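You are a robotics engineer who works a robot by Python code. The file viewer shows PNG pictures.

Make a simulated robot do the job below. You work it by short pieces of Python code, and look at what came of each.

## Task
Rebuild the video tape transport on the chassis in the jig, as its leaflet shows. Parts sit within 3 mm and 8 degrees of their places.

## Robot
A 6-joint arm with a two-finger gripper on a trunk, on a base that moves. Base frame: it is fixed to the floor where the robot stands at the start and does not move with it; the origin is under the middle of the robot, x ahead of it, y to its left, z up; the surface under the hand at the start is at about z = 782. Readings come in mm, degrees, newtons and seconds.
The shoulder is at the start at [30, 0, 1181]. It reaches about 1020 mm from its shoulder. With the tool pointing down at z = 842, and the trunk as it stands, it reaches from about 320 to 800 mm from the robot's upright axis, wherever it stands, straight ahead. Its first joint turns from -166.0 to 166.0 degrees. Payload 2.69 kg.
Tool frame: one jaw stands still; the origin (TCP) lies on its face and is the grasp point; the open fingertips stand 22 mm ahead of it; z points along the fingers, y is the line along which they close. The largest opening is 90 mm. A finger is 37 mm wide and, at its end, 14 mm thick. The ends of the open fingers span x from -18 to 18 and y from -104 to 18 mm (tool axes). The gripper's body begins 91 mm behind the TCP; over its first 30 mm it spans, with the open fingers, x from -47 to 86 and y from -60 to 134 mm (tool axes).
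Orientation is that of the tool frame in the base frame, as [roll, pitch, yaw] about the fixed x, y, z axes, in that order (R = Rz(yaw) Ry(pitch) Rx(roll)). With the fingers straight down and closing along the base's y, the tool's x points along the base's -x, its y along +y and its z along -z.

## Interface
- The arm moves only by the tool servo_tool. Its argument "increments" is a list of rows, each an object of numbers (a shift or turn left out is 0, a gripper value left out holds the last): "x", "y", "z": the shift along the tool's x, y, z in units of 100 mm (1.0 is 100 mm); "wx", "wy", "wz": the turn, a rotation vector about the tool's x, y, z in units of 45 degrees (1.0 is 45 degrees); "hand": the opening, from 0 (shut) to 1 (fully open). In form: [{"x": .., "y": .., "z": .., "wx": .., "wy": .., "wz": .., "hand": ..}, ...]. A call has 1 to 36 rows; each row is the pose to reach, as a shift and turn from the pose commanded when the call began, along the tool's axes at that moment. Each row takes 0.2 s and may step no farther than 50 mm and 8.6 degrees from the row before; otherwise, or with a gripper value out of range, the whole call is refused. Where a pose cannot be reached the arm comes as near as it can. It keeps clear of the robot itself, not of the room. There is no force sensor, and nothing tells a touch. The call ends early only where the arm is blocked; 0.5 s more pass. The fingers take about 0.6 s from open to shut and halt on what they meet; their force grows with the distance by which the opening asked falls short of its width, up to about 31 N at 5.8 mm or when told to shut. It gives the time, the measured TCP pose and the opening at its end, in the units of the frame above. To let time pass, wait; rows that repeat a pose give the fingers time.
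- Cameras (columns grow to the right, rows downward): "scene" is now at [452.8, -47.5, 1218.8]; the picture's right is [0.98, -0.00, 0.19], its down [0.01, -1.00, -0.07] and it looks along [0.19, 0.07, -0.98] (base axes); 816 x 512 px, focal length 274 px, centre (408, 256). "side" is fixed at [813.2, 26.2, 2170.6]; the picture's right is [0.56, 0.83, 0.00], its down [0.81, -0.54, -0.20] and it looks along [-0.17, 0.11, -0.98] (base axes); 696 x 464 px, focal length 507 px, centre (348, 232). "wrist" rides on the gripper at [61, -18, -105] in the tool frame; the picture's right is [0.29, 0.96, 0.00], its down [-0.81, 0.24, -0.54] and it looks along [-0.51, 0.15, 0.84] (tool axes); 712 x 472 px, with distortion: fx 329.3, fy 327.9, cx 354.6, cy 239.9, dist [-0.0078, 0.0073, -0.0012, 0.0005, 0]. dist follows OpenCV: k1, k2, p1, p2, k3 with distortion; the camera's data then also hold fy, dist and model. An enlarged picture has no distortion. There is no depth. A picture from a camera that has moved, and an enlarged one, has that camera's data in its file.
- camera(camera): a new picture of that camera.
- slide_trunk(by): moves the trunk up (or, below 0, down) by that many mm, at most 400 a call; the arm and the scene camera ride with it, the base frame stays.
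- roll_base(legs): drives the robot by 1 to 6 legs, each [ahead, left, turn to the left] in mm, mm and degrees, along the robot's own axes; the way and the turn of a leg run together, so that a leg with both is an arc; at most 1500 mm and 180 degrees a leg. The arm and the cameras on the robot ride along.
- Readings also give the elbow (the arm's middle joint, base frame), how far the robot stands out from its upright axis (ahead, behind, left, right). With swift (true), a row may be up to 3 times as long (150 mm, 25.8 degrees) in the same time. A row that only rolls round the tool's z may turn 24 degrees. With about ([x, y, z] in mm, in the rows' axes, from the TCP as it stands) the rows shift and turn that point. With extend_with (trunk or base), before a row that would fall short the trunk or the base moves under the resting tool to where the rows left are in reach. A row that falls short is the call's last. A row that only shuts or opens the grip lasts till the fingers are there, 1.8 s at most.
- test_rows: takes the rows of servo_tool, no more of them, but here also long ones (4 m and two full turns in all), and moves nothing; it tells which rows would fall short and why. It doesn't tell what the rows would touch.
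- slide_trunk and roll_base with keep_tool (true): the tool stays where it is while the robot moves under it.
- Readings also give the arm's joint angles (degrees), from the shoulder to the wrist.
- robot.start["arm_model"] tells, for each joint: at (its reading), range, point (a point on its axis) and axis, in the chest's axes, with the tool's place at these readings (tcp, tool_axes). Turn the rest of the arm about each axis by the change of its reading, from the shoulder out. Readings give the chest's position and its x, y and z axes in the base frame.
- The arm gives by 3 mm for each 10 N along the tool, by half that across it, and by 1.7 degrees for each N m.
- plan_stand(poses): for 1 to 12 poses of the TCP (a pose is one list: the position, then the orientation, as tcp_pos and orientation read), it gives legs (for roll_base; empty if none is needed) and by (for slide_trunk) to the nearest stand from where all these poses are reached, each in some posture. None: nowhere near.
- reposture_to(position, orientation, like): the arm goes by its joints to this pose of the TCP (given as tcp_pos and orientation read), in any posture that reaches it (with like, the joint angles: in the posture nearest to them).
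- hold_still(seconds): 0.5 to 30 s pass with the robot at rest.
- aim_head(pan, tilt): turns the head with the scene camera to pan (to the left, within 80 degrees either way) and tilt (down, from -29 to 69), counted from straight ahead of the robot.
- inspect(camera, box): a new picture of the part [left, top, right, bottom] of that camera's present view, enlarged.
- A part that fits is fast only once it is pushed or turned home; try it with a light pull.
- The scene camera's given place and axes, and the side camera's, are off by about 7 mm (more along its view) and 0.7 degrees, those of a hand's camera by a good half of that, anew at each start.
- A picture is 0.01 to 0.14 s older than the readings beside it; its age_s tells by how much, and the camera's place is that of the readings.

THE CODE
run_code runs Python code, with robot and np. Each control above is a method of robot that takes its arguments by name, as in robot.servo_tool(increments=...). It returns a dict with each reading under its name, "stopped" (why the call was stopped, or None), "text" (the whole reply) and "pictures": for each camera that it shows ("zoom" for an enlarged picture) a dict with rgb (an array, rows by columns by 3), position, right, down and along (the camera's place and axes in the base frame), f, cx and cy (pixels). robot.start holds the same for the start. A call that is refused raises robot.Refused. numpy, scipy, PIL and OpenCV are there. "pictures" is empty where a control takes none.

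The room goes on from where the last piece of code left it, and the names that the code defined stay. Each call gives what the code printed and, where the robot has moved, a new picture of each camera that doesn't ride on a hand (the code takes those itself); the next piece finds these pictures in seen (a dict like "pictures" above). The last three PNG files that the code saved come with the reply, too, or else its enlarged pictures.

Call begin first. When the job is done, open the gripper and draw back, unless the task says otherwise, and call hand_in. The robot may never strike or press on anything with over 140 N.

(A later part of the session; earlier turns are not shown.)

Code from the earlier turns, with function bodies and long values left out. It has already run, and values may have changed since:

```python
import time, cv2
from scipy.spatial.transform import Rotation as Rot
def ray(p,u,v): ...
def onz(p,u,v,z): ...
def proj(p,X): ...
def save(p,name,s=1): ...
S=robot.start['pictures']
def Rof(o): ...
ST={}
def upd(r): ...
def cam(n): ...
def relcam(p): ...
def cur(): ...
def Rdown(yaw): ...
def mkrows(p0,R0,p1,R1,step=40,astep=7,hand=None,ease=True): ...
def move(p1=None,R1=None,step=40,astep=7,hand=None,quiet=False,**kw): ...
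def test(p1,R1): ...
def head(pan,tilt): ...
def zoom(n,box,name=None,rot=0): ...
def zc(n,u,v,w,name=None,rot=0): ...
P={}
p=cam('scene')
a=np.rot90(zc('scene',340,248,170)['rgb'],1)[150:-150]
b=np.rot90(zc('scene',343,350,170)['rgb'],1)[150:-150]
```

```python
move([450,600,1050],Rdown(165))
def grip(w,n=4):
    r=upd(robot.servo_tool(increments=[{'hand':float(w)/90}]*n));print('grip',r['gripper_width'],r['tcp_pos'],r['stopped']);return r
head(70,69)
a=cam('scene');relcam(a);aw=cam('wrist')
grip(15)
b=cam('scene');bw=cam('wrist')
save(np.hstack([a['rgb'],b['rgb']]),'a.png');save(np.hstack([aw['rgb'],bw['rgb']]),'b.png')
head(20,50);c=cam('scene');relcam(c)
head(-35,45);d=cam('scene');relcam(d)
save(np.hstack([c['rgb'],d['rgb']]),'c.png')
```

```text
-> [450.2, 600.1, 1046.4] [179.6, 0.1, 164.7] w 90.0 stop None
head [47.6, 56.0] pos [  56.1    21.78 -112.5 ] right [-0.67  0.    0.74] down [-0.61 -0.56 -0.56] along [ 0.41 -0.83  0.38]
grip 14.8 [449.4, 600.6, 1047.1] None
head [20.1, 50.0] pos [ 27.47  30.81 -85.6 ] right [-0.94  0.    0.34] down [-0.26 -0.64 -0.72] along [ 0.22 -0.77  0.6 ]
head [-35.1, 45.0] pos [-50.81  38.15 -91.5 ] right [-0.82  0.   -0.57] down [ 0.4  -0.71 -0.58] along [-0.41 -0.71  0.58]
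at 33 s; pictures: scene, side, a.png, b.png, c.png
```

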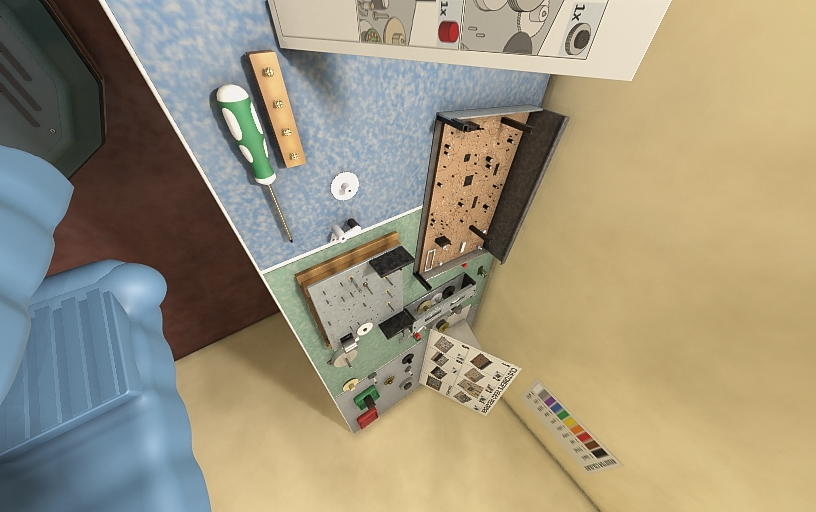

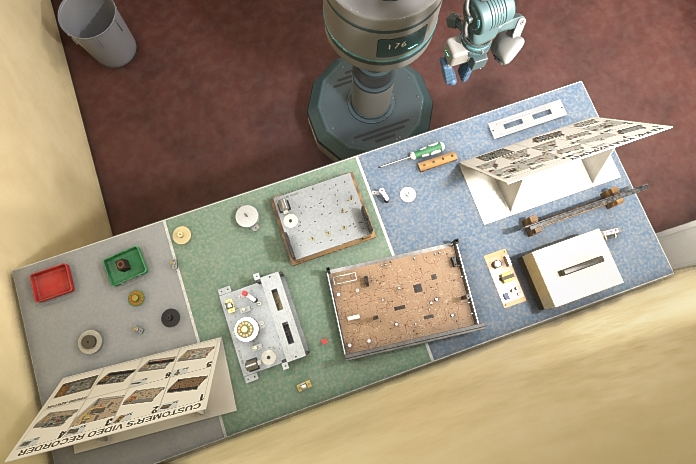

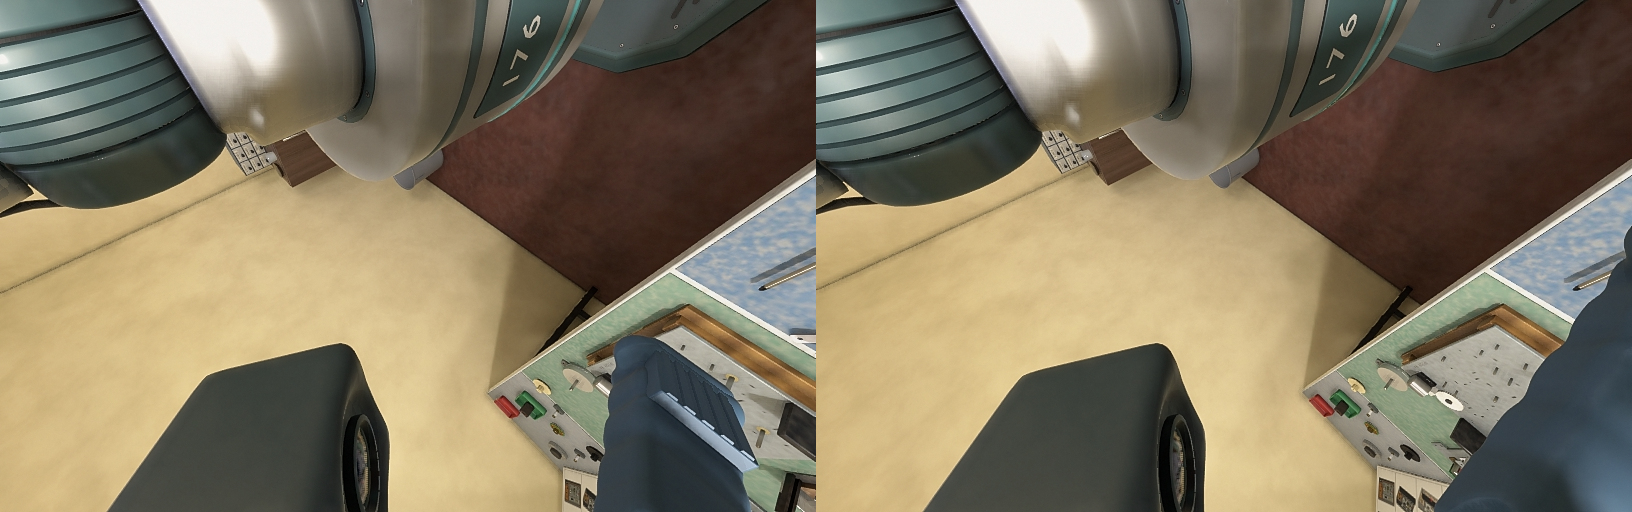

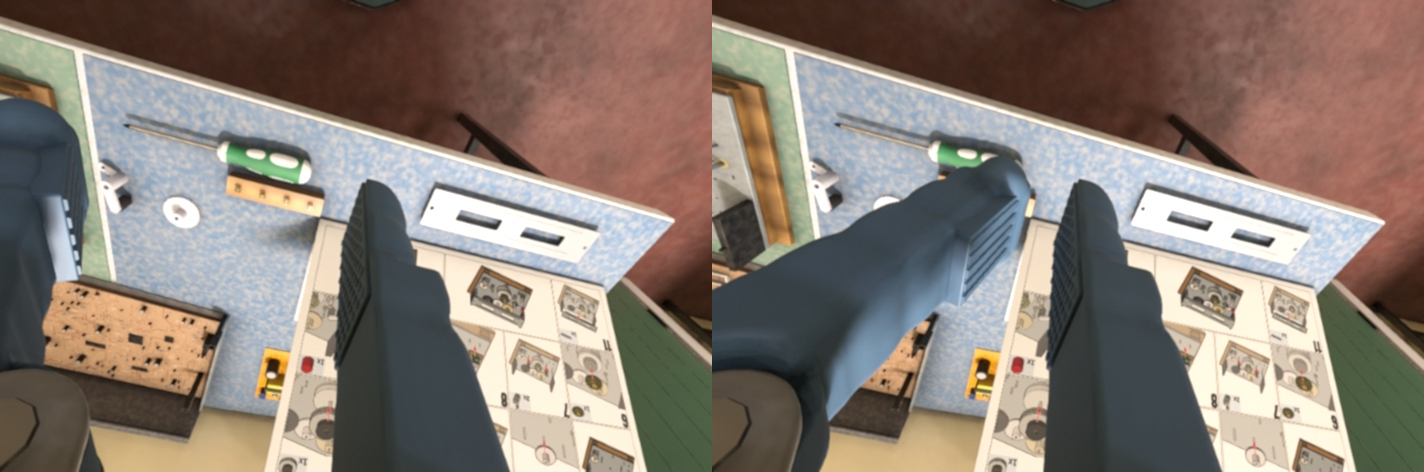

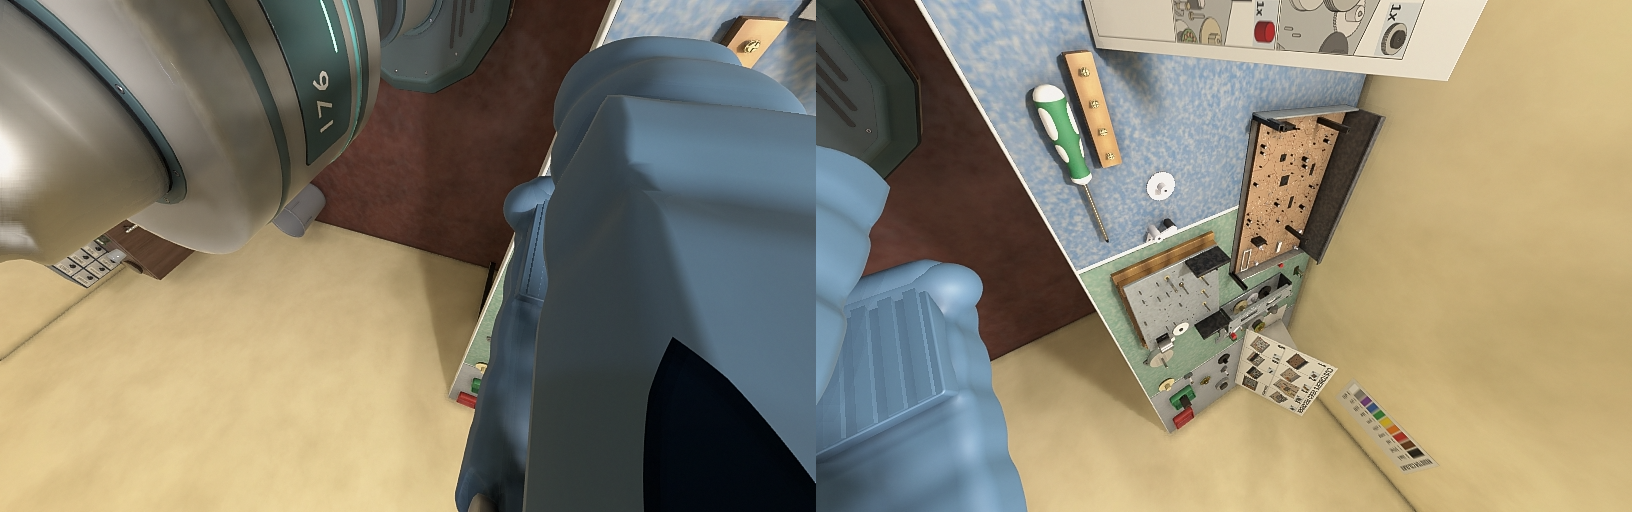

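```python
head(0,0)
th=np.radians(-14.7);U=np.array([np.cos(th),np.sin(th),0]);V=np.array([-np.sin(th),np.cos(th),0]);Z=np.array([0,0,1.])
move([480,480,1250],Rdown(165.3))
Rh=np.column_stack([-Z,V,U])
test([740,300,1450],Rh)
```

```text
-> [480.0, 478.5, 1253.6] [179.8, -0.2, 165.0] w 14.8 stop None
every row is in reach
at 36 s; pictures: scene, side
```

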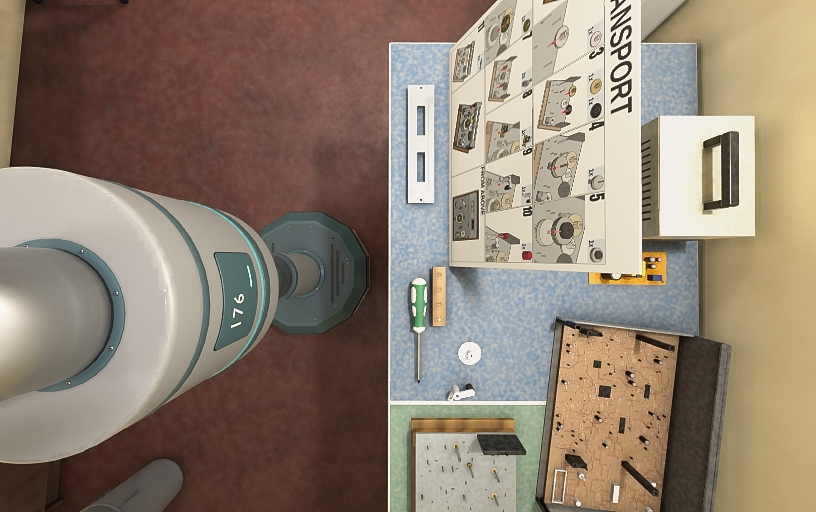

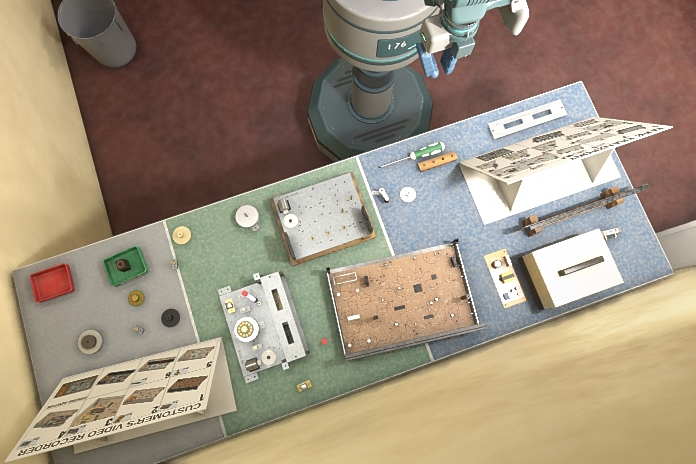

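```python
pt=np.array([760,260,1480.]);xx=pt-S['side']['position'];xx/=np.linalg.norm(xx);zz=U-(U@xx)*xx;zz/=np.linalg.norm(zz)
Rh=np.column_stack([xx,np.cross(zz,xx),zz])
test(pt,Rh)
move(pt,Rh)
def toolview(w=130):
    sd=cam('side');t,R=cur();c=proj(sd,t+R@[0,-20,-20]);z=zc('side',c[0],c[1],w)
    return z
def rectify(p,o,ex,ey,xr,yr,s):
    # image of the plane o+x*ex+y*ey ; s px/mm ; x right, y down
    xs=np.arange(xr[0],xr[1],1/s);ys=np.arange(yr[0],yr[1],1/s)
    X,Y=np.meshgrid(xs,ys);Pw=np.array(o)[None,None]+X[...,None]*np.array(ex)+Y[...,None]*np.array(ey)
    d=Pw-np.array(p['position']);z=d@p['along'];x=d@p['right']/z;y=d@p['down']/z
    if p.get('dist') is not None:
        k1,k2,p1,p2,k3=p['dist'];r2=x*x+y*y;f=1+k1*r2+k2*r2*r2
        x,y=x*f+2*p1*x*y+p2*(r2+2*x*x),y*f+p1*(r2+2*y*y)+2*p2*x*y
    u=p['cx']+p['f']*x-PO;v=p['cy']+p.get('fy',p['f'])*y-PO
    return cv2.remap(np.ascontiguousarray(p['rgb']),u.astype(np.float32),v.astype(np.float32),cv2.INTER_CUBIC)
PO=0.5
def grid(im,xr,yr,s,st=10,col=(255,0,0)):
    im=im.copy();ov=im.copy()
    for x in np.arange(np.ceil(xr[0]/st)*st,xr[1],st):
        c=int(round((x-xr[0])*s));cv2.line(ov,(c,0),(c,im.shape[0]),col,1);cv2.putText(im,'%g'%x,(c+2,12),0,0.4,col,1,cv2.LINE_AA);cv2.putText(ov,'%g'%x,(c+2,12),0,0.4,col,1,cv2.LINE_AA)
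    for y in np.arange(np.ceil(yr[0]/st)*st,yr[1],st):
        c=int(round((y-yr[0])*s));cv2.line(ov,(0,c),(im.shape[1],c),col,1);cv2.putText(im,'%g'%y,(2,c-2),0,0.4,col,1,cv2.LINE_AA);cv2.putText(ov,'%g'%y,(2,c-2),0,0.4,col,1,cv2.LINE_AA)
    return cv2.addWeighted(im,0.65,ov,0.35,0)
ims=[]
for w in (15,50):
    grip(w)
    z=toolview();t,R=cur()
    ims.append(grid(rectify(z,t,R[:,1],R[:,2],(-80,40),(-80,40),6),(-80,40),(-80,40),6))
save(np.hstack(ims),'a.png')
```

```text
every row is in reach
-> [760.9, 261.8, 1482.3] [115.5, 70.9, 102.2] w 14.8 stop None
grip 14.8 [759.2, 262.8, 1481.9] None
grip 50.0 [759.3, 262.5, 1482.1] None
at 42 s; pictures: scene, side, a.png
```

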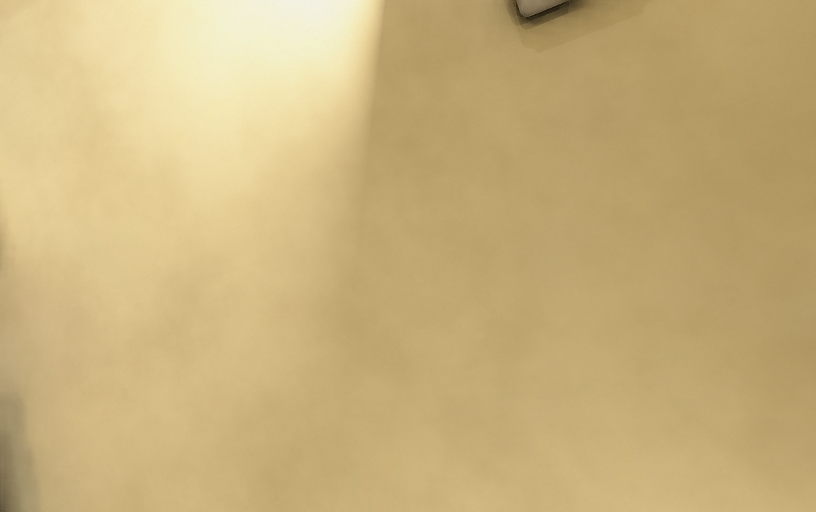

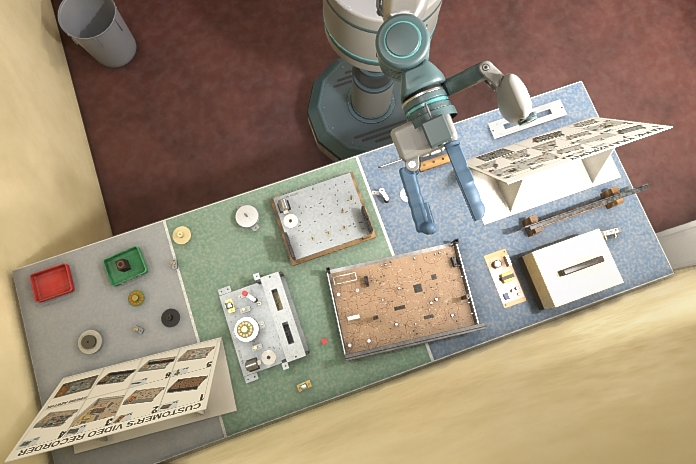

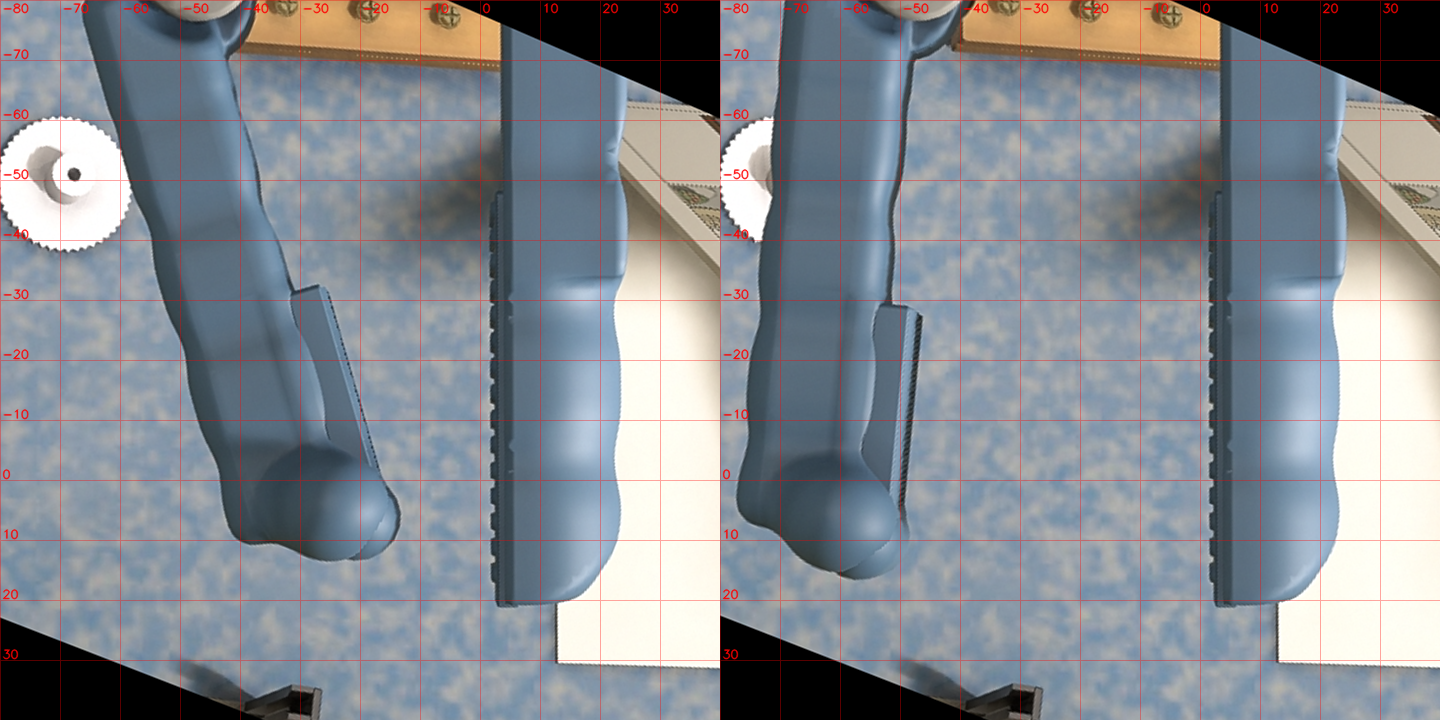

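```python
ims=[]
for w in (0,30):
    grip(w,5)
    z=toolview(90);t,R=cur()
    ims.append(grid(rectify(z,t,R[:,1],R[:,2],(-60,30),(-50,40),8),(-60,30),(-50,40),8))
save(np.hstack(ims),'a.png')
grip(90,5)
head(0,35);a=cam('scene');relcam(a)
head(-30,35);b=cam('scene');relcam(b)
save(np.hstack([a['rgb'],b['rgb']]),'b.png')
head(0,0)
R2=Rh@Rot.from_euler('z',50,degrees=True).as_matrix()
print(R2.T@xx)
R3=Rh@Rot.from_euler('z',-50,degrees=True).as_matrix()
print(R3.T@xx)
```

```text
grip 0.0 [759.7, 262.7, 1481.7] None
grip 30.1 [759.5, 262.7, 1482.2] None
grip 90.1 [759.1, 262.8, 1482.2] None
head [0.0, 35.0] pos [ -0.24  54.22 -68.37] right [-1. -0.  0.] down [ 0.   -0.82 -0.57] along [ 0.   -0.57  0.82]
head [-30.0, 35.0] pos [-47.73  54.15 -81.13] right [-0.87 -0.   -0.5 ] down [ 0.29 -0.82 -0.5 ] along [-0.41 -0.57  0.71]
[ 0.64 -0.77  0.  ]
[0.64 0.77 0.  ]
at 51 s; pictures: scene, side, a.png, b.png
```

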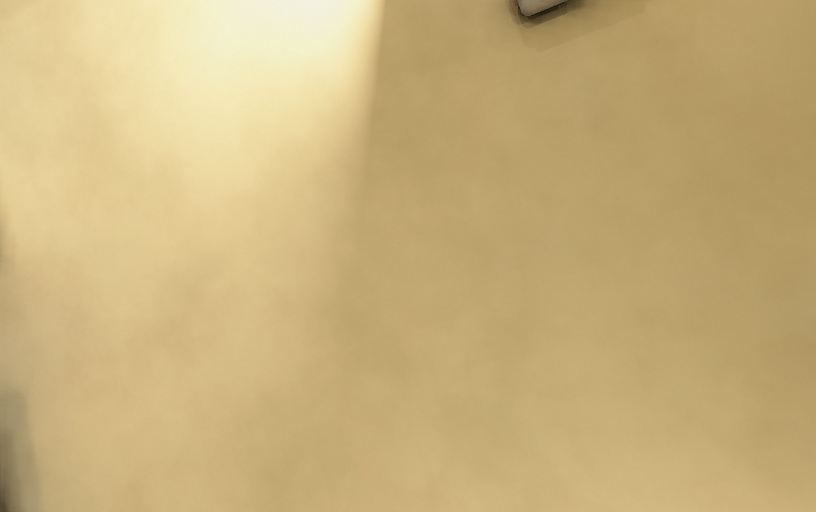

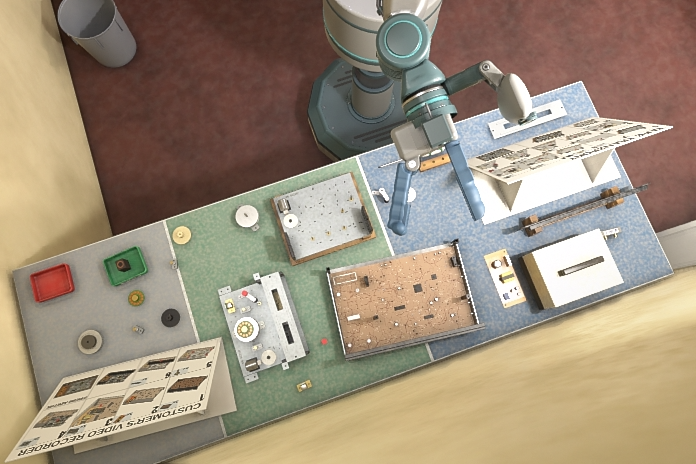

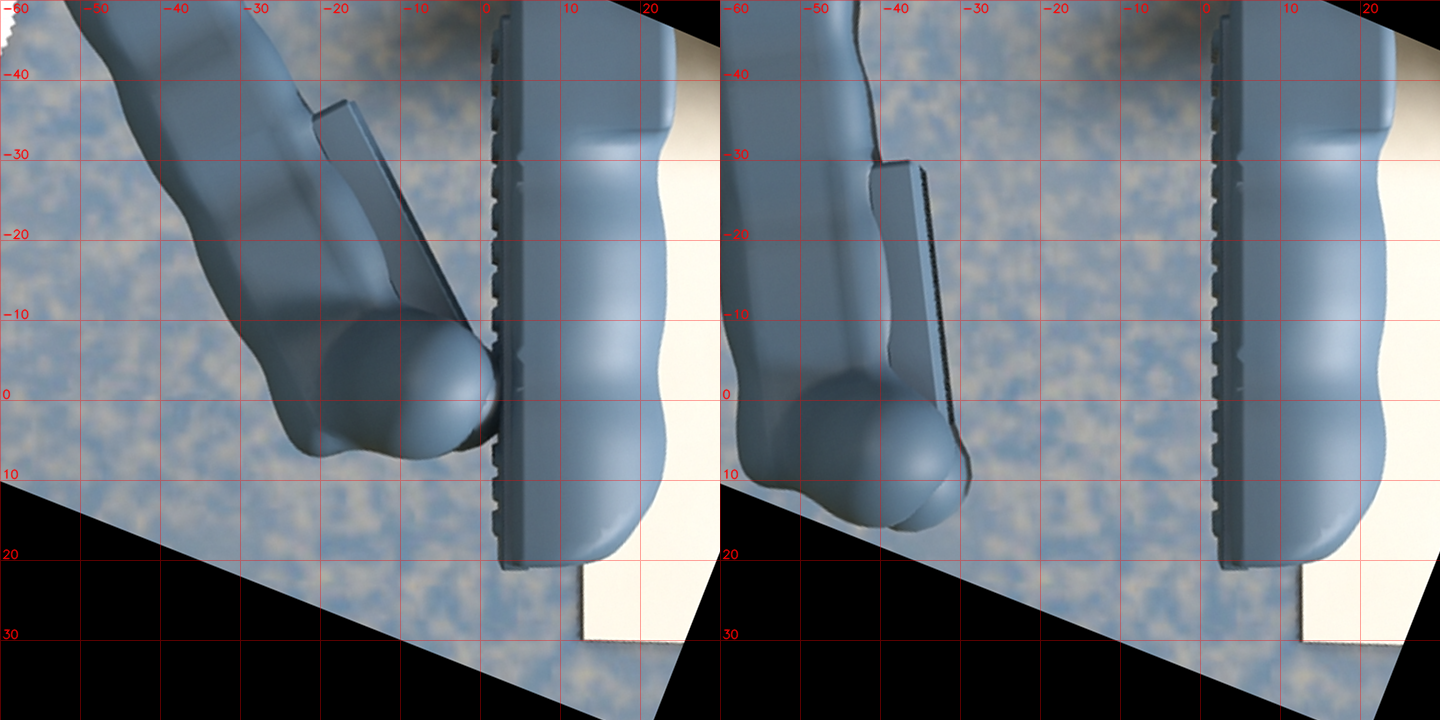

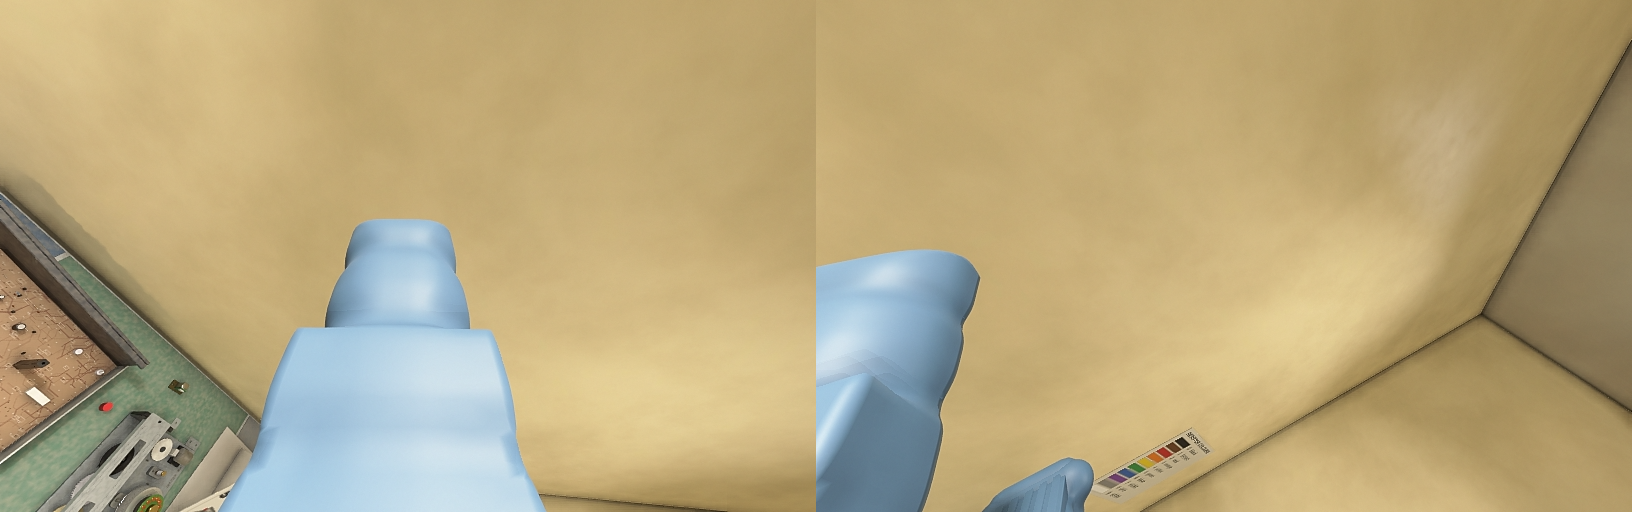

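```python
test(pt,R2);move(pt,R2)
t,R=cur();sd=cam('side');c=proj(sd,t+R@[0,-80,-10]);z1=zc('side',c[0],c[1],116)
R4=Rh@Rot.from_euler('y',-75,degrees=True).as_matrix();print(R4.T@xx)
test([700,260,1650],R4)
save(z1,'a.png',1.5)
```

```text
every row is in reach
-> [760.5, 259.8, 1477.1] [98.7, 22.3, 81.3] w 90.1 stop None
[ 0.26 -0.   -0.97]
would fall short: row 5, 6, 7, 8, 9, 10, 11, 12, 13 (row 5: joint 4 at its end (1 is at the shoulder); short by 13.0 mm and 7.0 degrees; another posture of the arm reaches the last pose; with extend_with the robot looks for a place from which the rows are in reach)
at 53 s; pictures: scene, side, a.png
```

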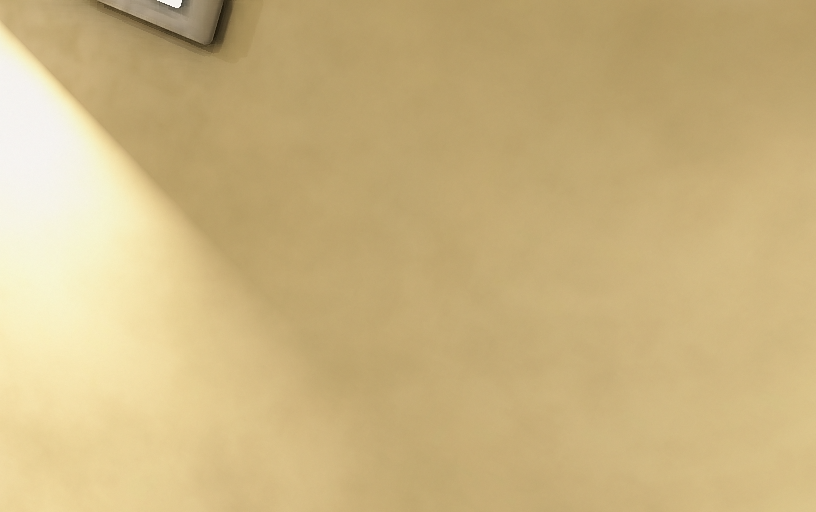

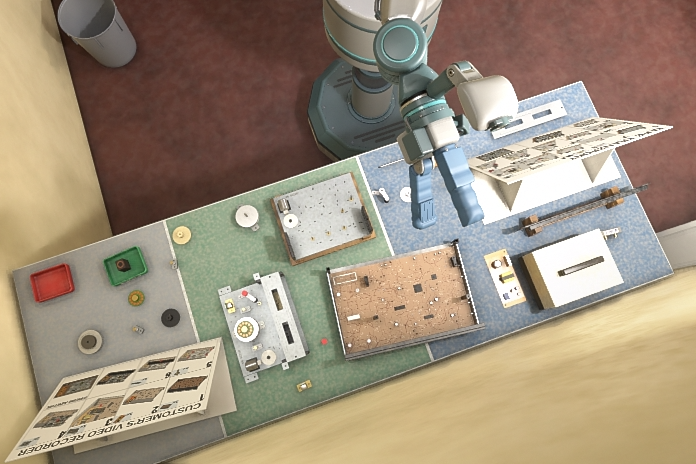

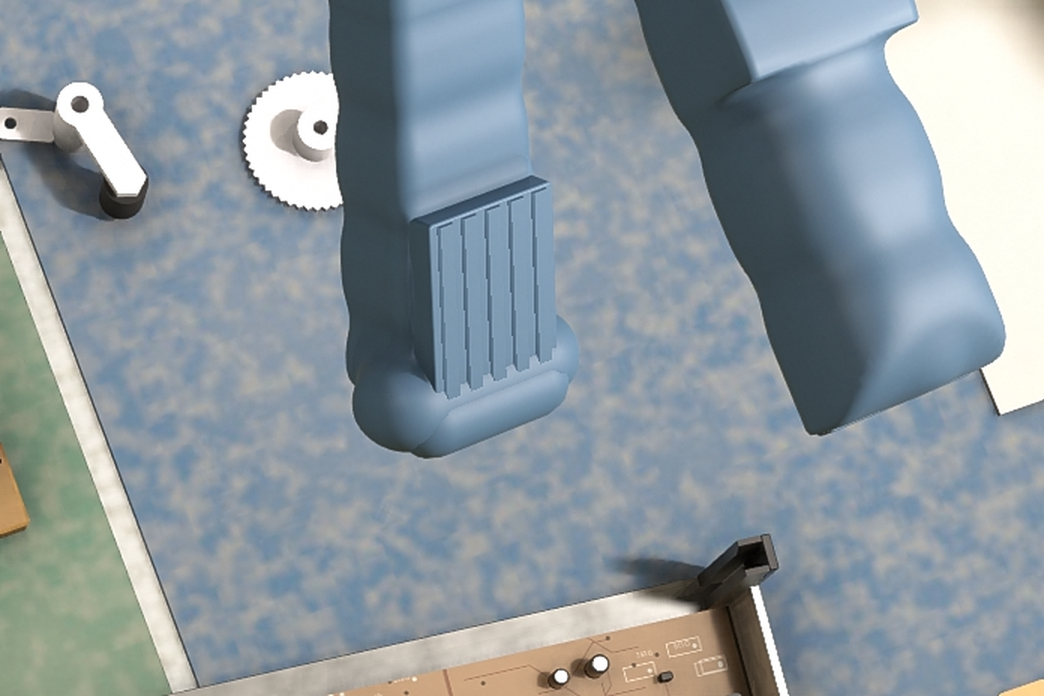

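```python
move(pt,Rh);move([520,400,1200],Rdown(165.3))
def uv(p): return np.array([np.dot(p[:2],U[:2]),np.dot(p[:2],V[:2])])
def W(u,v,z): return u*U+v*V+z*Z
print(uv(ST['robot x, y, heading']))
move(W(420,780,1150),Rdown(165.3))
r=upd(robot.roll_base(legs=[[30,-570,0]]));print(r['text']);print(uv(ST['robot x, y, heading']))
```

```text
-> [760.0, 260.9, 1482.0] [117.4, 71.1, 104.1] w 90.1 stop None
-> [519.9, 396.9, 1198.7] [180.0, -0.1, 164.9] w 90.1 stop None
[-92.89 642.15]
-> [605.9, 652.1, 1150.7] [179.9, 0.0, 165.3] w 90.1 stop None
t: 64.6
tcp_pos: [499.9, 106.6, 1150.4]
orientation: [179.9, -0.1, 165.8]
gripper_width: 90.1
joint angles: [-16.0, 17.9, 0.0, 104.1, 0.1, 57.9, 16.3]
elbow: [158.3, 93.4, 1556.7]
trunk travel left (down, up): [-250.0, 290.0]
robot x, y, heading: [-33.7, 92.0, -13.7]
stands out: [570.0, 270.0, 278.0, 270.0]
chest position: [-30.9, 93.0, 1181.1]
chest axes: [[0.9713, -0.2379, -0.0026], [0.2379, 0.9713, -0.0011], [0.0028, 0.0004, 1.0]]
head pan, tilt: [0.0, 0.1]
[-55.94  80.44]
at 65 s; pictures: scene, side
```

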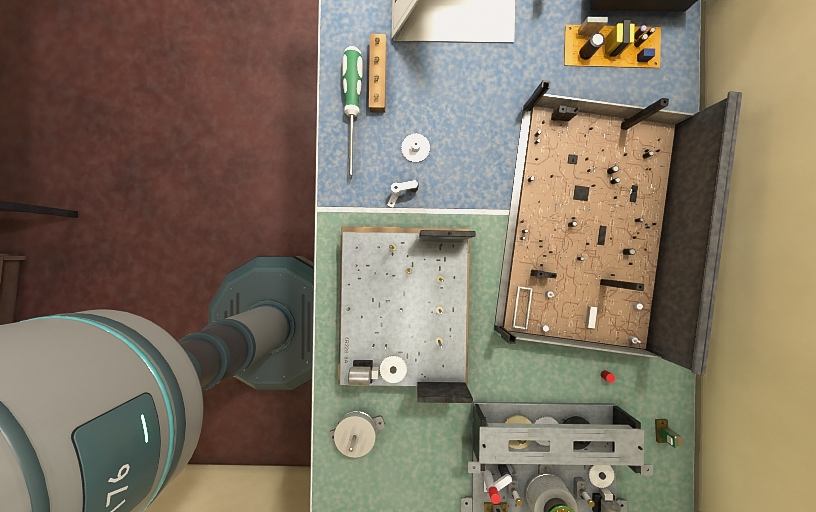

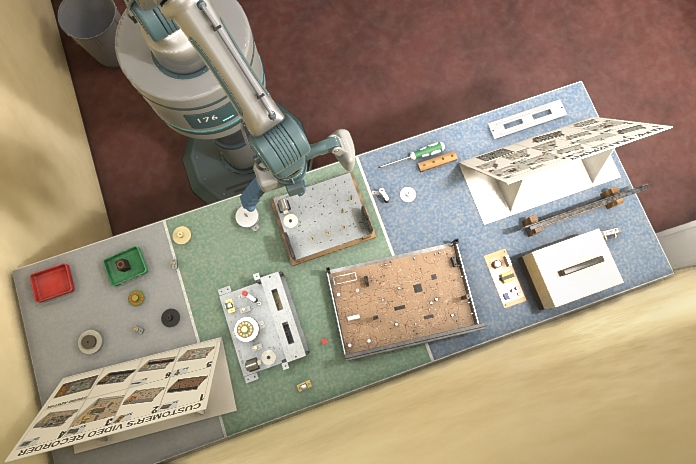

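```python
def shot(n,tag=None):
    r=robot.camera(camera=n);upd(r);p=dict(r['pictures'][n]);p['cam']=n;p['t'],p['R']=cur();p['head']=list(ST['head pan, tilt']);p['tag']=tag
    return p
def Rt(yaw,tx=0,ty=0): return Rdown(165.3+yaw)@Rot.from_euler('xy',[tx,ty],degrees=True).as_matrix()
CAL=[]
poses=[((450,180,1020),(0,0,0)),((430,130,960),(0,0,15)),((470,200,980),(0,20,0)),((430,280,1000),(0,-20,10)),
 ((400,250,980),(-45,0,0)),((380,270,1000),(-90,0,0)),((400,270,960),(-90,-15,15)),((480,220,1020),(45,0,0)),((540,270,1020),(90,0,0)),((500,250,1000),(60,15,20)),((450,150,940),(0,0,-15)),((440,200,1080),(10,0,25))]
for p,(yw,tx,ty) in poses:
    r=move(W(*p),Rt(yw,tx,ty))
    if r['stopped']: break
    upd(robot.hold_still(seconds=0.7))
    CAL.append((shot('scene'),shot('wrist')))
print(len(CAL))
def mosaic(ims,nc,s=1):
    ims=[i['rgb'] if isinstance(i,dict) else i for i in ims]
    h=max(i.shape[0] for i in ims);w=max(i.shape[1] for i in ims);nr=(len(ims)+nc-1)//nc
    o=np.zeros((nr*h,nc*w,3),np.uint8)
    for k,i in enumerate(ims): o[k//nc*h:k//nc*h+i.shape[0],k%nc*w:k%nc*w+i.shape[1]]=i
    return cv2.resize(o,None,fx=s,fy=s,interpolation=cv2.INTER_AREA if s<1 else cv2.INTER_CUBIC) if s!=1 else o
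save(mosaic([c[0] for c in CAL],4,0.5),'a.png');save(mosaic([c[1] for c in CAL],4,0.5),'b.png')
```

```text
-> [477.7, 59.4, 1020.0] [179.8, 0.2, 165.4] w 90.1 stop None
-> [448.4, 15.6, 960.1] [-179.7, -15.4, 165.5] w 90.1 stop None
-> [507.7, 72.7, 980.9] [-160.2, 0.3, 164.9] w 90.1 stop None
-> [487.5, 162.2, 1001.0] [160.1, -10.1, 165.4] w 90.1 stop None
-> [449.7, 139.9, 979.2] [179.9, -0.1, 120.4] w 90.1 stop None
-> [437.3, 166.0, 999.9] [-179.8, 0.2, 75.2] w 90.1 stop None
-> [453.5, 158.8, 960.3] [165.0, -15.3, 75.3] w 90.1 stop None
-> [522.4, 90.9, 1021.3] [-180.0, 0.2, -149.6] w 90.1 stop None
-> [589.6, 124.5, 1020.0] [179.9, -0.2, -104.7] w 90.1 stop None
-> [546.2, 112.8, 998.2] [-165.1, -19.7, -134.7] w 90.1 stop None
-> [474.7, 32.4, 941.0] [179.8, 15.0, 165.1] w 90.1 stop None
-> [476.9, 82.9, 1083.0] [-179.6, -24.5, 175.3] w 90.1 stop None
12
at 96 s; pictures: scene, side, a.png, b.png
```

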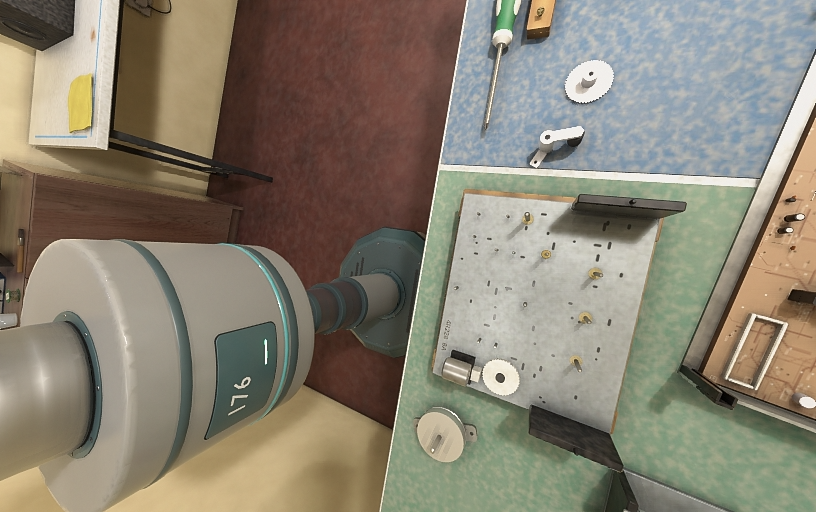

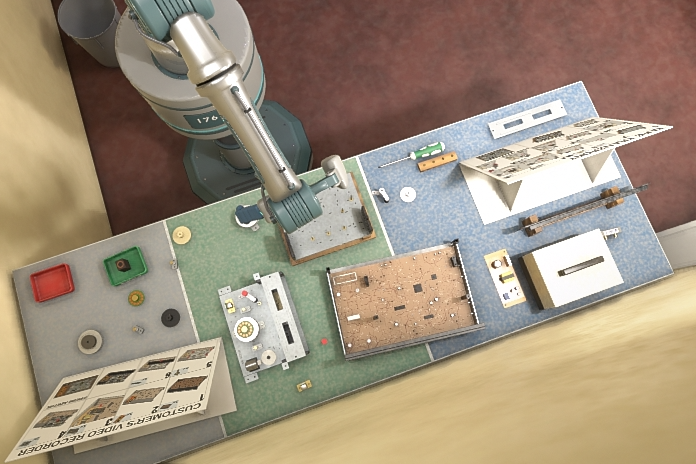

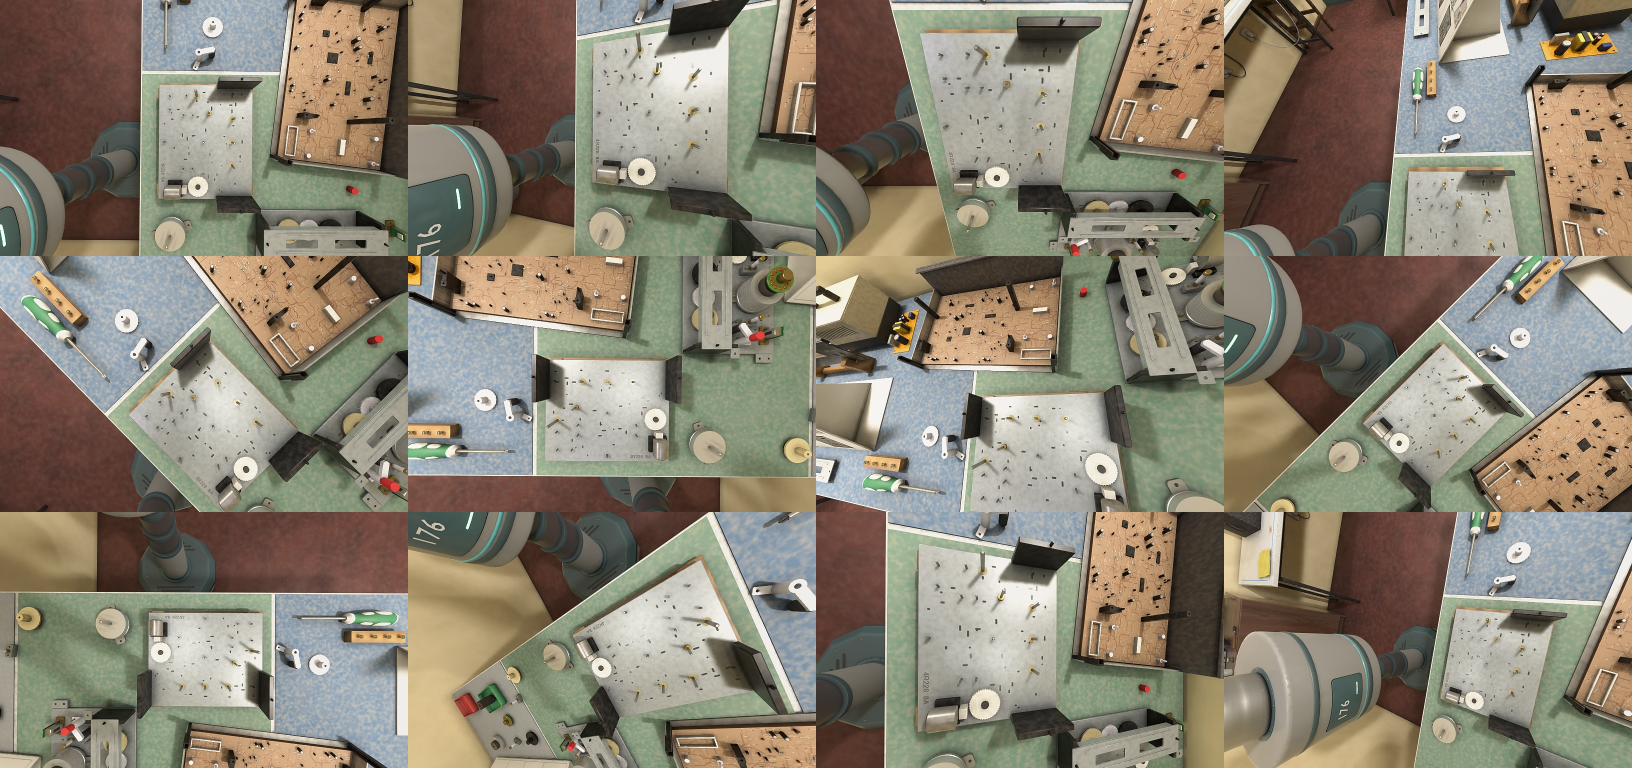

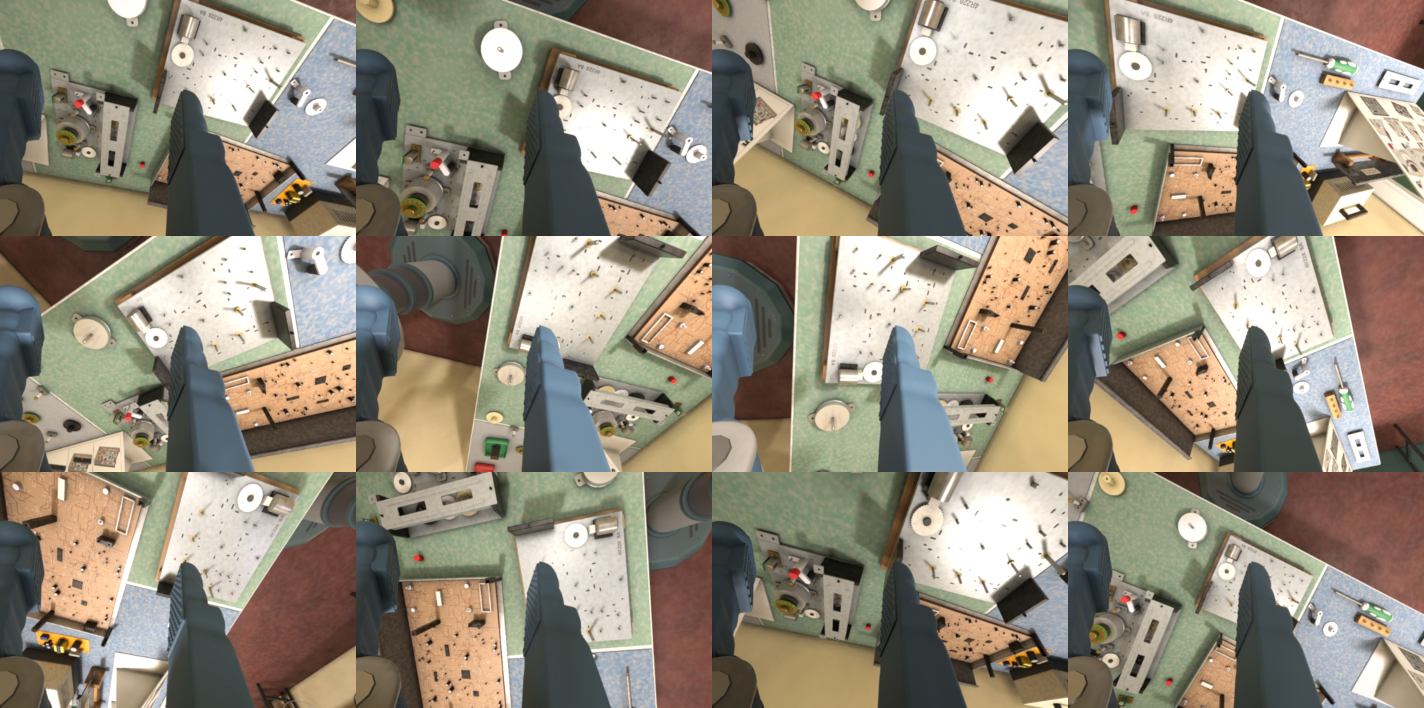

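```python
from scipy.optimize import least_squares
from scipy.sparse import lil_matrix
import os;print(os.cpu_count())
def projN(p,X):
    d=np.asarray(X,float)-np.array(p['position']);z=d@p['along'];x=d@p['right']/z;y=d@p['down']/z
    if p.get('dist') is not None:
        k1,k2,p1,p2,k3=p['dist'];r2=x*x+y*y;f=1+k1*r2+k2*r2*r2
        x,y=x*f+2*p1*x*y+p2*(r2+2*x*x),y*f+p1*(r2+2*y*y)+2*p2*x*y
    return np.stack([p['cx']+p['f']*x,p['cy']+p.get('fy',p['f'])*y],-1)
def normN(p,X):
    d=np.asarray(X,float)-np.array(p['position']);z=d@p['along'];return np.stack([d@p['right']/z,d@p['down']/z],-1)
wm=np.full((472,712),255,np.uint8)
cv2.fillPoly(wm,[np.array([[355,170],[400,170],[425,255],[455,265],[520,472],[325,472],[328,280]]),np.array([[0,90],[60,92],[95,150],[95,290],[60,350],[100,400],[115,472],[0,472]])],0)
sift=cv2.SIFT_create(nfeatures=5000,contrastThreshold=0.012)
XR=(310,860);YR=(-100,620);SC=1.5
def feats(p,z0=792):
    im=rectify(p,[0,0,z0],U,V,XR,YR,SC)
    q=dict(p);m=wm if p['cam']=='wrist' else np.full(p['rgb'].shape[:2],255,np.uint8);q['rgb']=m
    mk=rectify(q,[0,0,z0],U,V,XR,YR,SC)
    xs=np.arange(XR[0],XR[1],1/SC);ys=np.arange(YR[0],YR[1],1/SC);X,Y=np.meshgrid(xs,ys);Pw=X[...,None]*U+Y[...,None]*V+z0*Z
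    d=Pw-p['position'];mk[(d@p['along'])<0.45*np.linalg.norm(d,axis=-1)]=0;mk[np.linalg.norm(d,axis=-1)>480]=0
    mk=cv2.erode(mk,np.ones((15,15),np.uint8))
    g=cv2.cvtColor(im,cv2.COLOR_RGB2GRAY)
    k=sift.detect(g,mk)
    seen_=set();kk=[]
    for a in k:
        key=(round(a.pt[0],1),round(a.pt[1],1))
        if key in seen_: continue
        seen_.add(key);a.angle=0;kk.append(a)
    k,de=sift.compute(g,kk)
    xy=(np.array([a.pt for a in k])-0.25)/SC+[XR[0],YR[0]]
    Pw=xy[:,:1]*U+xy[:,1:]*V+z0*Z
    return dict(xy=xy,de=de,n=normN(p,Pw))
IM=[c[0] for c in CAL]+[c[1] for c in CAL]
t0=time.time();F=[feats(p) for p in IM];print([len(f['xy']) for f in F],time.time()-t0)
def match(a,b,rad=20):
    D=np.sqrt(np.maximum((a['de']**2).sum(1)[:,None]+(b['de']**2).sum(1)[None]-2*a['de']@b['de'].T,0))
    G=((a['xy'][:,None,0]-b['xy'][None,:,0])**2+(a['xy'][:,None,1]-b['xy'][None,:,1])**2)>rad**2
    D[G]=600
    j=D.argmin(1);i=np.arange(len(j));d1=D[i,j];ok=(D.argmin(0)[j]==i)
    D[i,j]=600;d2=D.min(1);ok&=(d1<0.65*d2)&(d1<190)
    return i[ok],j[ok]
M={}
for i in range(len(IM)):
    for j in range(i+1,len(IM)):
        M[i,j]=match(F[i],F[j])
print(time.time()-t0,sum(len(m[0]) for m in M.values()))
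print([len(M[0,j][0]) for j in range(1,24)])
```

```text
2
[3249, 1609, 3589, 3868, 4000, 3975, 3808, 3215, 3852, 3602, 3622, 4034, 1096, 1252, 1312, 1362, 1372, 1068, 1377, 1400, 2006, 2105, 837, 749] 24.273467779159546
83.90331530570984 55944
[204, 358, 682, 804, 758, 562, 829, 669, 214, 706, 613, 51, 47, 107, 139, 113, 57, 71, 76, 159, 176, 17, 33]
at 96 s; pictures: none, as the robot has not moved
```

```python
def Cmat(p): 
    A=np.column_stack([p['right'],p['down'],p['along']]);u_,_,v_=np.linalg.svd(A);return u_@v_
for n in ('scene','wrist'):
    ps=[p for p in IM if p['cam']==n]
    rel=np.array([p['R'].T@(p['position']-p['t']) for p in ps]);rr=Rot.from_matrix([p['R'].T@Cmat(p) for p in ps]);m=rr.mean()
    print(n,rel.mean(0),rel.std(0),(m.inv()*rr).as_rotvec(degrees=True).std(0))
    globals()['NOM_'+n]=(rel.mean(0),m.as_matrix())
def tri_rays(O,D,tid,nt):
    D=D/np.linalg.norm(D,axis=1,keepdims=True)
    A=np.eye(3)[None]-D[:,:,None]*D[:,None,:];b=np.einsum('nij,nj->ni',A,O)
    AA=np.stack([np.bincount(tid,A.reshape(-1,9)[:,k],nt) for k in range(9)],1).reshape(-1,3,3)+1e-9*np.eye(3)
    bb=np.stack([np.bincount(tid,b[:,k],nt) for k in range(3)],1)
    return np.linalg.solve(AA,bb[...,None])[...,0]
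def build_tracks(F,M,minlen=4):
    off=np.cumsum([0]+[len(f['xy']) for f in F])
    from scipy.sparse import coo_matrix
    from scipy.sparse.csgraph import connected_components
    a=np.concatenate([m[0]+off[i] for (i,j),m in M.items()]);b=np.concatenate([m[1]+off[j] for (i,j),m in M.items()])
    n,lab=connected_components(coo_matrix((np.ones(len(a)),(a,b)),shape=(off[-1],off[-1])),directed=False)
    im=np.concatenate([np.full(len(f['xy']),i) for i,f in enumerate(F)]);N=np.concatenate([f['n'] for f in F])
    cnt=np.bincount(lab);ucnt=np.bincount(np.unique(lab*100+im)//100,minlength=len(cnt))
    ok=((cnt>=minlen)&(cnt==ucnt))[lab]
    return np.unique(lab[ok],return_inverse=True)[1],im[ok],N[ok]
tid,imi,NN=build_tracks(F,M);print(tid.max(),len(tid),np.bincount(imi))
def camposes(x,src='tcp'):
    Os=[];Cs=[]
    for k,p in enumerate(IM):
        c=0 if p['cam']=='scene' else 1;i=k%12
        dc=x[6*c:6*c+6];dv=x[12+6*i:18+6*i]
        R=p['R']@Rot.from_rotvec(dv[3:],degrees=True).as_matrix();t=p['t']+dv[:3]
        o,C=globals()['NOM_'+p['cam']]
        Os.append(t+R@(o+C@dc[:3]));Cs.append(R@C@Rot.from_rotvec(dc[3:],degrees=True).as_matrix())
    return np.array(Os),np.array(Cs)
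def reproj(Os,Cs,tid,imi,NN):
    D=np.einsum('nij,nj->ni',Cs[imi],np.c_[NN,np.ones(len(NN))]);X=tri_rays(Os[imi],D,tid,tid.max()+1)
    d=np.einsum('nji,nj->ni',Cs[imi],X[tid]-Os[imi]);return (d[:,:2]/d[:,2:]-NN)*300,X
sig=np.r_[[7,7,7,.7,.7,.7],[4,4,4,.4,.4,.4],np.tile([.5,.5,.5,.12,.12,.12],12)]
x=np.zeros(84)
for it,thr in enumerate([6,2,1.0,0.8]):
    f=lambda x:np.r_[reproj(*camposes(x),tid,imi,NN)[0].ravel()/0.5,x/sig]
    s=least_squares(f,x,loss='soft_l1' if it<2 else 'linear',x_scale=sig,max_nfev=8);x=s.x
    e,X=reproj(*camposes(x),tid,imi,NN);en=np.linalg.norm(e,axis=1)
    print(it,np.median(en),x[:12],time.time()-t0)
    ok=en<thr;cnt=np.bincount(tid[ok],minlength=tid.max()+1);ok&=cnt[tid]>=4
    tid=np.unique(tid[ok],return_inverse=True)[1];imi=imi[ok];NN=NN[ok]
print(x[12:].reshape(-1,6));print(np.sqrt(np.diag(np.linalg.inv(s.jac.T@s.jac)))[:12])
e,X=reproj(*camposes(x),tid,imi,NN)
h,b=np.histogram(X[:,2],np.arange(770,830,1));print(list(zip(b,h)))
```

```text
scene [ -0.08 114.67 -64.72] [0.66 0.73 0.69] [0.08 0.04 0.05]
wrist [  61.48  -18.78 -106.1 ] [0.82 1.07 0.8 ] [0.08 0.08 0.09]
2821 17799 [1165  538  757 1251 1465 1311  763 1022 1386  688  851 1357  437  412
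  445  566  541  346  426  469  459  636  216  292]
0 0.2511310892914302 [ 2.79 -7.76 -0.86  0.13 -0.05 -0.57  2.49 -2.76  0.44 -0.5  -0.12  0.04] 124.79824781417847
1 0.24461664773067357 [ 2.79 -7.76 -0.77  0.13 -0.05 -0.57  2.5  -2.78  0.52 -0.5  -0.12  0.04] 130.2080261707306
2 0.24104810307692817 [ 2.77 -7.71 -0.1   0.13 -0.05 -0.59  2.44 -3.13  1.09 -0.5  -0.11  0.01] 135.6834032535553
3 0.22655085454414692 [ 2.79 -7.68 -0.18  0.13 -0.06 -0.59  2.45 -3.04  1.06 -0.49 -0.11  0.02] 139.87423372268677
[[-0.11  0.02 -0.21 -0.01  0.03  0.  ]
 [ 0.44 -0.03 -0.35 -0.15 -0.05  0.11]
 [ 0.28  0.67  0.01  0.05  0.08 -0.08]
 [ 1.1   0.86 -0.41  0.09  0.08  0.12]
 [-0.52  0.71 -0.1  -0.07  0.01  0.03]
 [-1.31 -0.43 -0.21  0.08 -0.03 -0.05]
 [ 1.28 -0.1   0.44 -0.09 -0.02  0.03]
 [-0.65 -0.88 -0.07  0.04  0.02 -0.03]
 [-0.21 -0.02 -0.16 -0.1  -0.05 -0.02]
 [ 0.06  0.27  1.8   0.08 -0.1  -0.05]
 [-0.61 -1.12  0.39  0.01 -0.11 -0.04]
 [ 0.25  0.05 -1.15  0.06  0.1  -0.02]]
[0.24 0.25 0.59 0.05 0.04 0.11 0.31 0.36 0.61 0.05 0.06 0.1 ]
[(np.int64(770), np.int64(0)), (np.int64(771), np.int64(0)), (np.int64(772), np.int64(0)), (np.int64(773), np.int64(0)), (np.int64(774), np.int64(0)), (np.int64(775), np.int64(0)), (np.int64(776), np.int64(0)), (np.int64(777), np.int64(0)), (np.int64(778), np.int64(1)), (np.int64(779), np.int64(0)), (np.int64(780), np.int64(1)), (np.int64(781), np.int64(7)), (np.int64(782), np.int64(141)), (np.int64(783), np.int64(902)), (np.int64(784), np.int64(393)), (np.int64(785), np.int64(41)), (np.int64(786), np.int64(16)), (np.int64(787), np.int64(14)), (np.int64(788), np.int64(10)), (np.int64(789), np.int64(8)), (np.int64(790), np.int64(5)), (np.int64(791), np.int64(1)), (np.int64(792), np.int64(3)), (np.int64(793), np.int64(11)), (np.int64(794), np.int64(161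)), (np.int64(795), np.int64(396)), (np.int64(796), np.int64(69)), (np.int64(797), np.int64(30)), (np.int64(798), np.int64(10)), (np.int64(799), np.int64(14)), (np.int64(800), np.int64(8)), (np.int64(801), np.int64(13)), (np.int64(802), np.int64(6)), (np.int64(803), np.int64(4)), (np.int64(804), np.int64(1)), (np.int64(805), np.int64(3)), (np.int64(806), np.int64(0)), (np.int64(807), np.int64(2)), (np.int64(808), np.int64(0)), (np.int64(809), np.int64(0)), (np.int64(810), np.int64(1)), (np.int64(811), np.int64(0)), (np.int64(812), np.int64(1)), (np.int64(813), np.int64(3)), (np.int64(814), np.int64(1)), (np.int64(815), np.int64(3)), (np.int64(816), np.int64(16)), (np.int64(817), np.int64(93)), (np.int64(818), np.int64(93)), (np.int64(819), np.int64(14)), (np.int64(820), np.int64(6)), (np.int64(821), np.int64(16)), (np.int64(822), np.int64(10)), (np.int64(823), np.int64(4)), (np.int64(824), np.int64(1)), (np.int64(825), np.int64(0)), (np.int64(826), np.int64(0)), (np.int64(827), np.int64(0)), (np.int64(828), np.int64(2))]
at 96 s; pictures: none, as the robot has not moved
```

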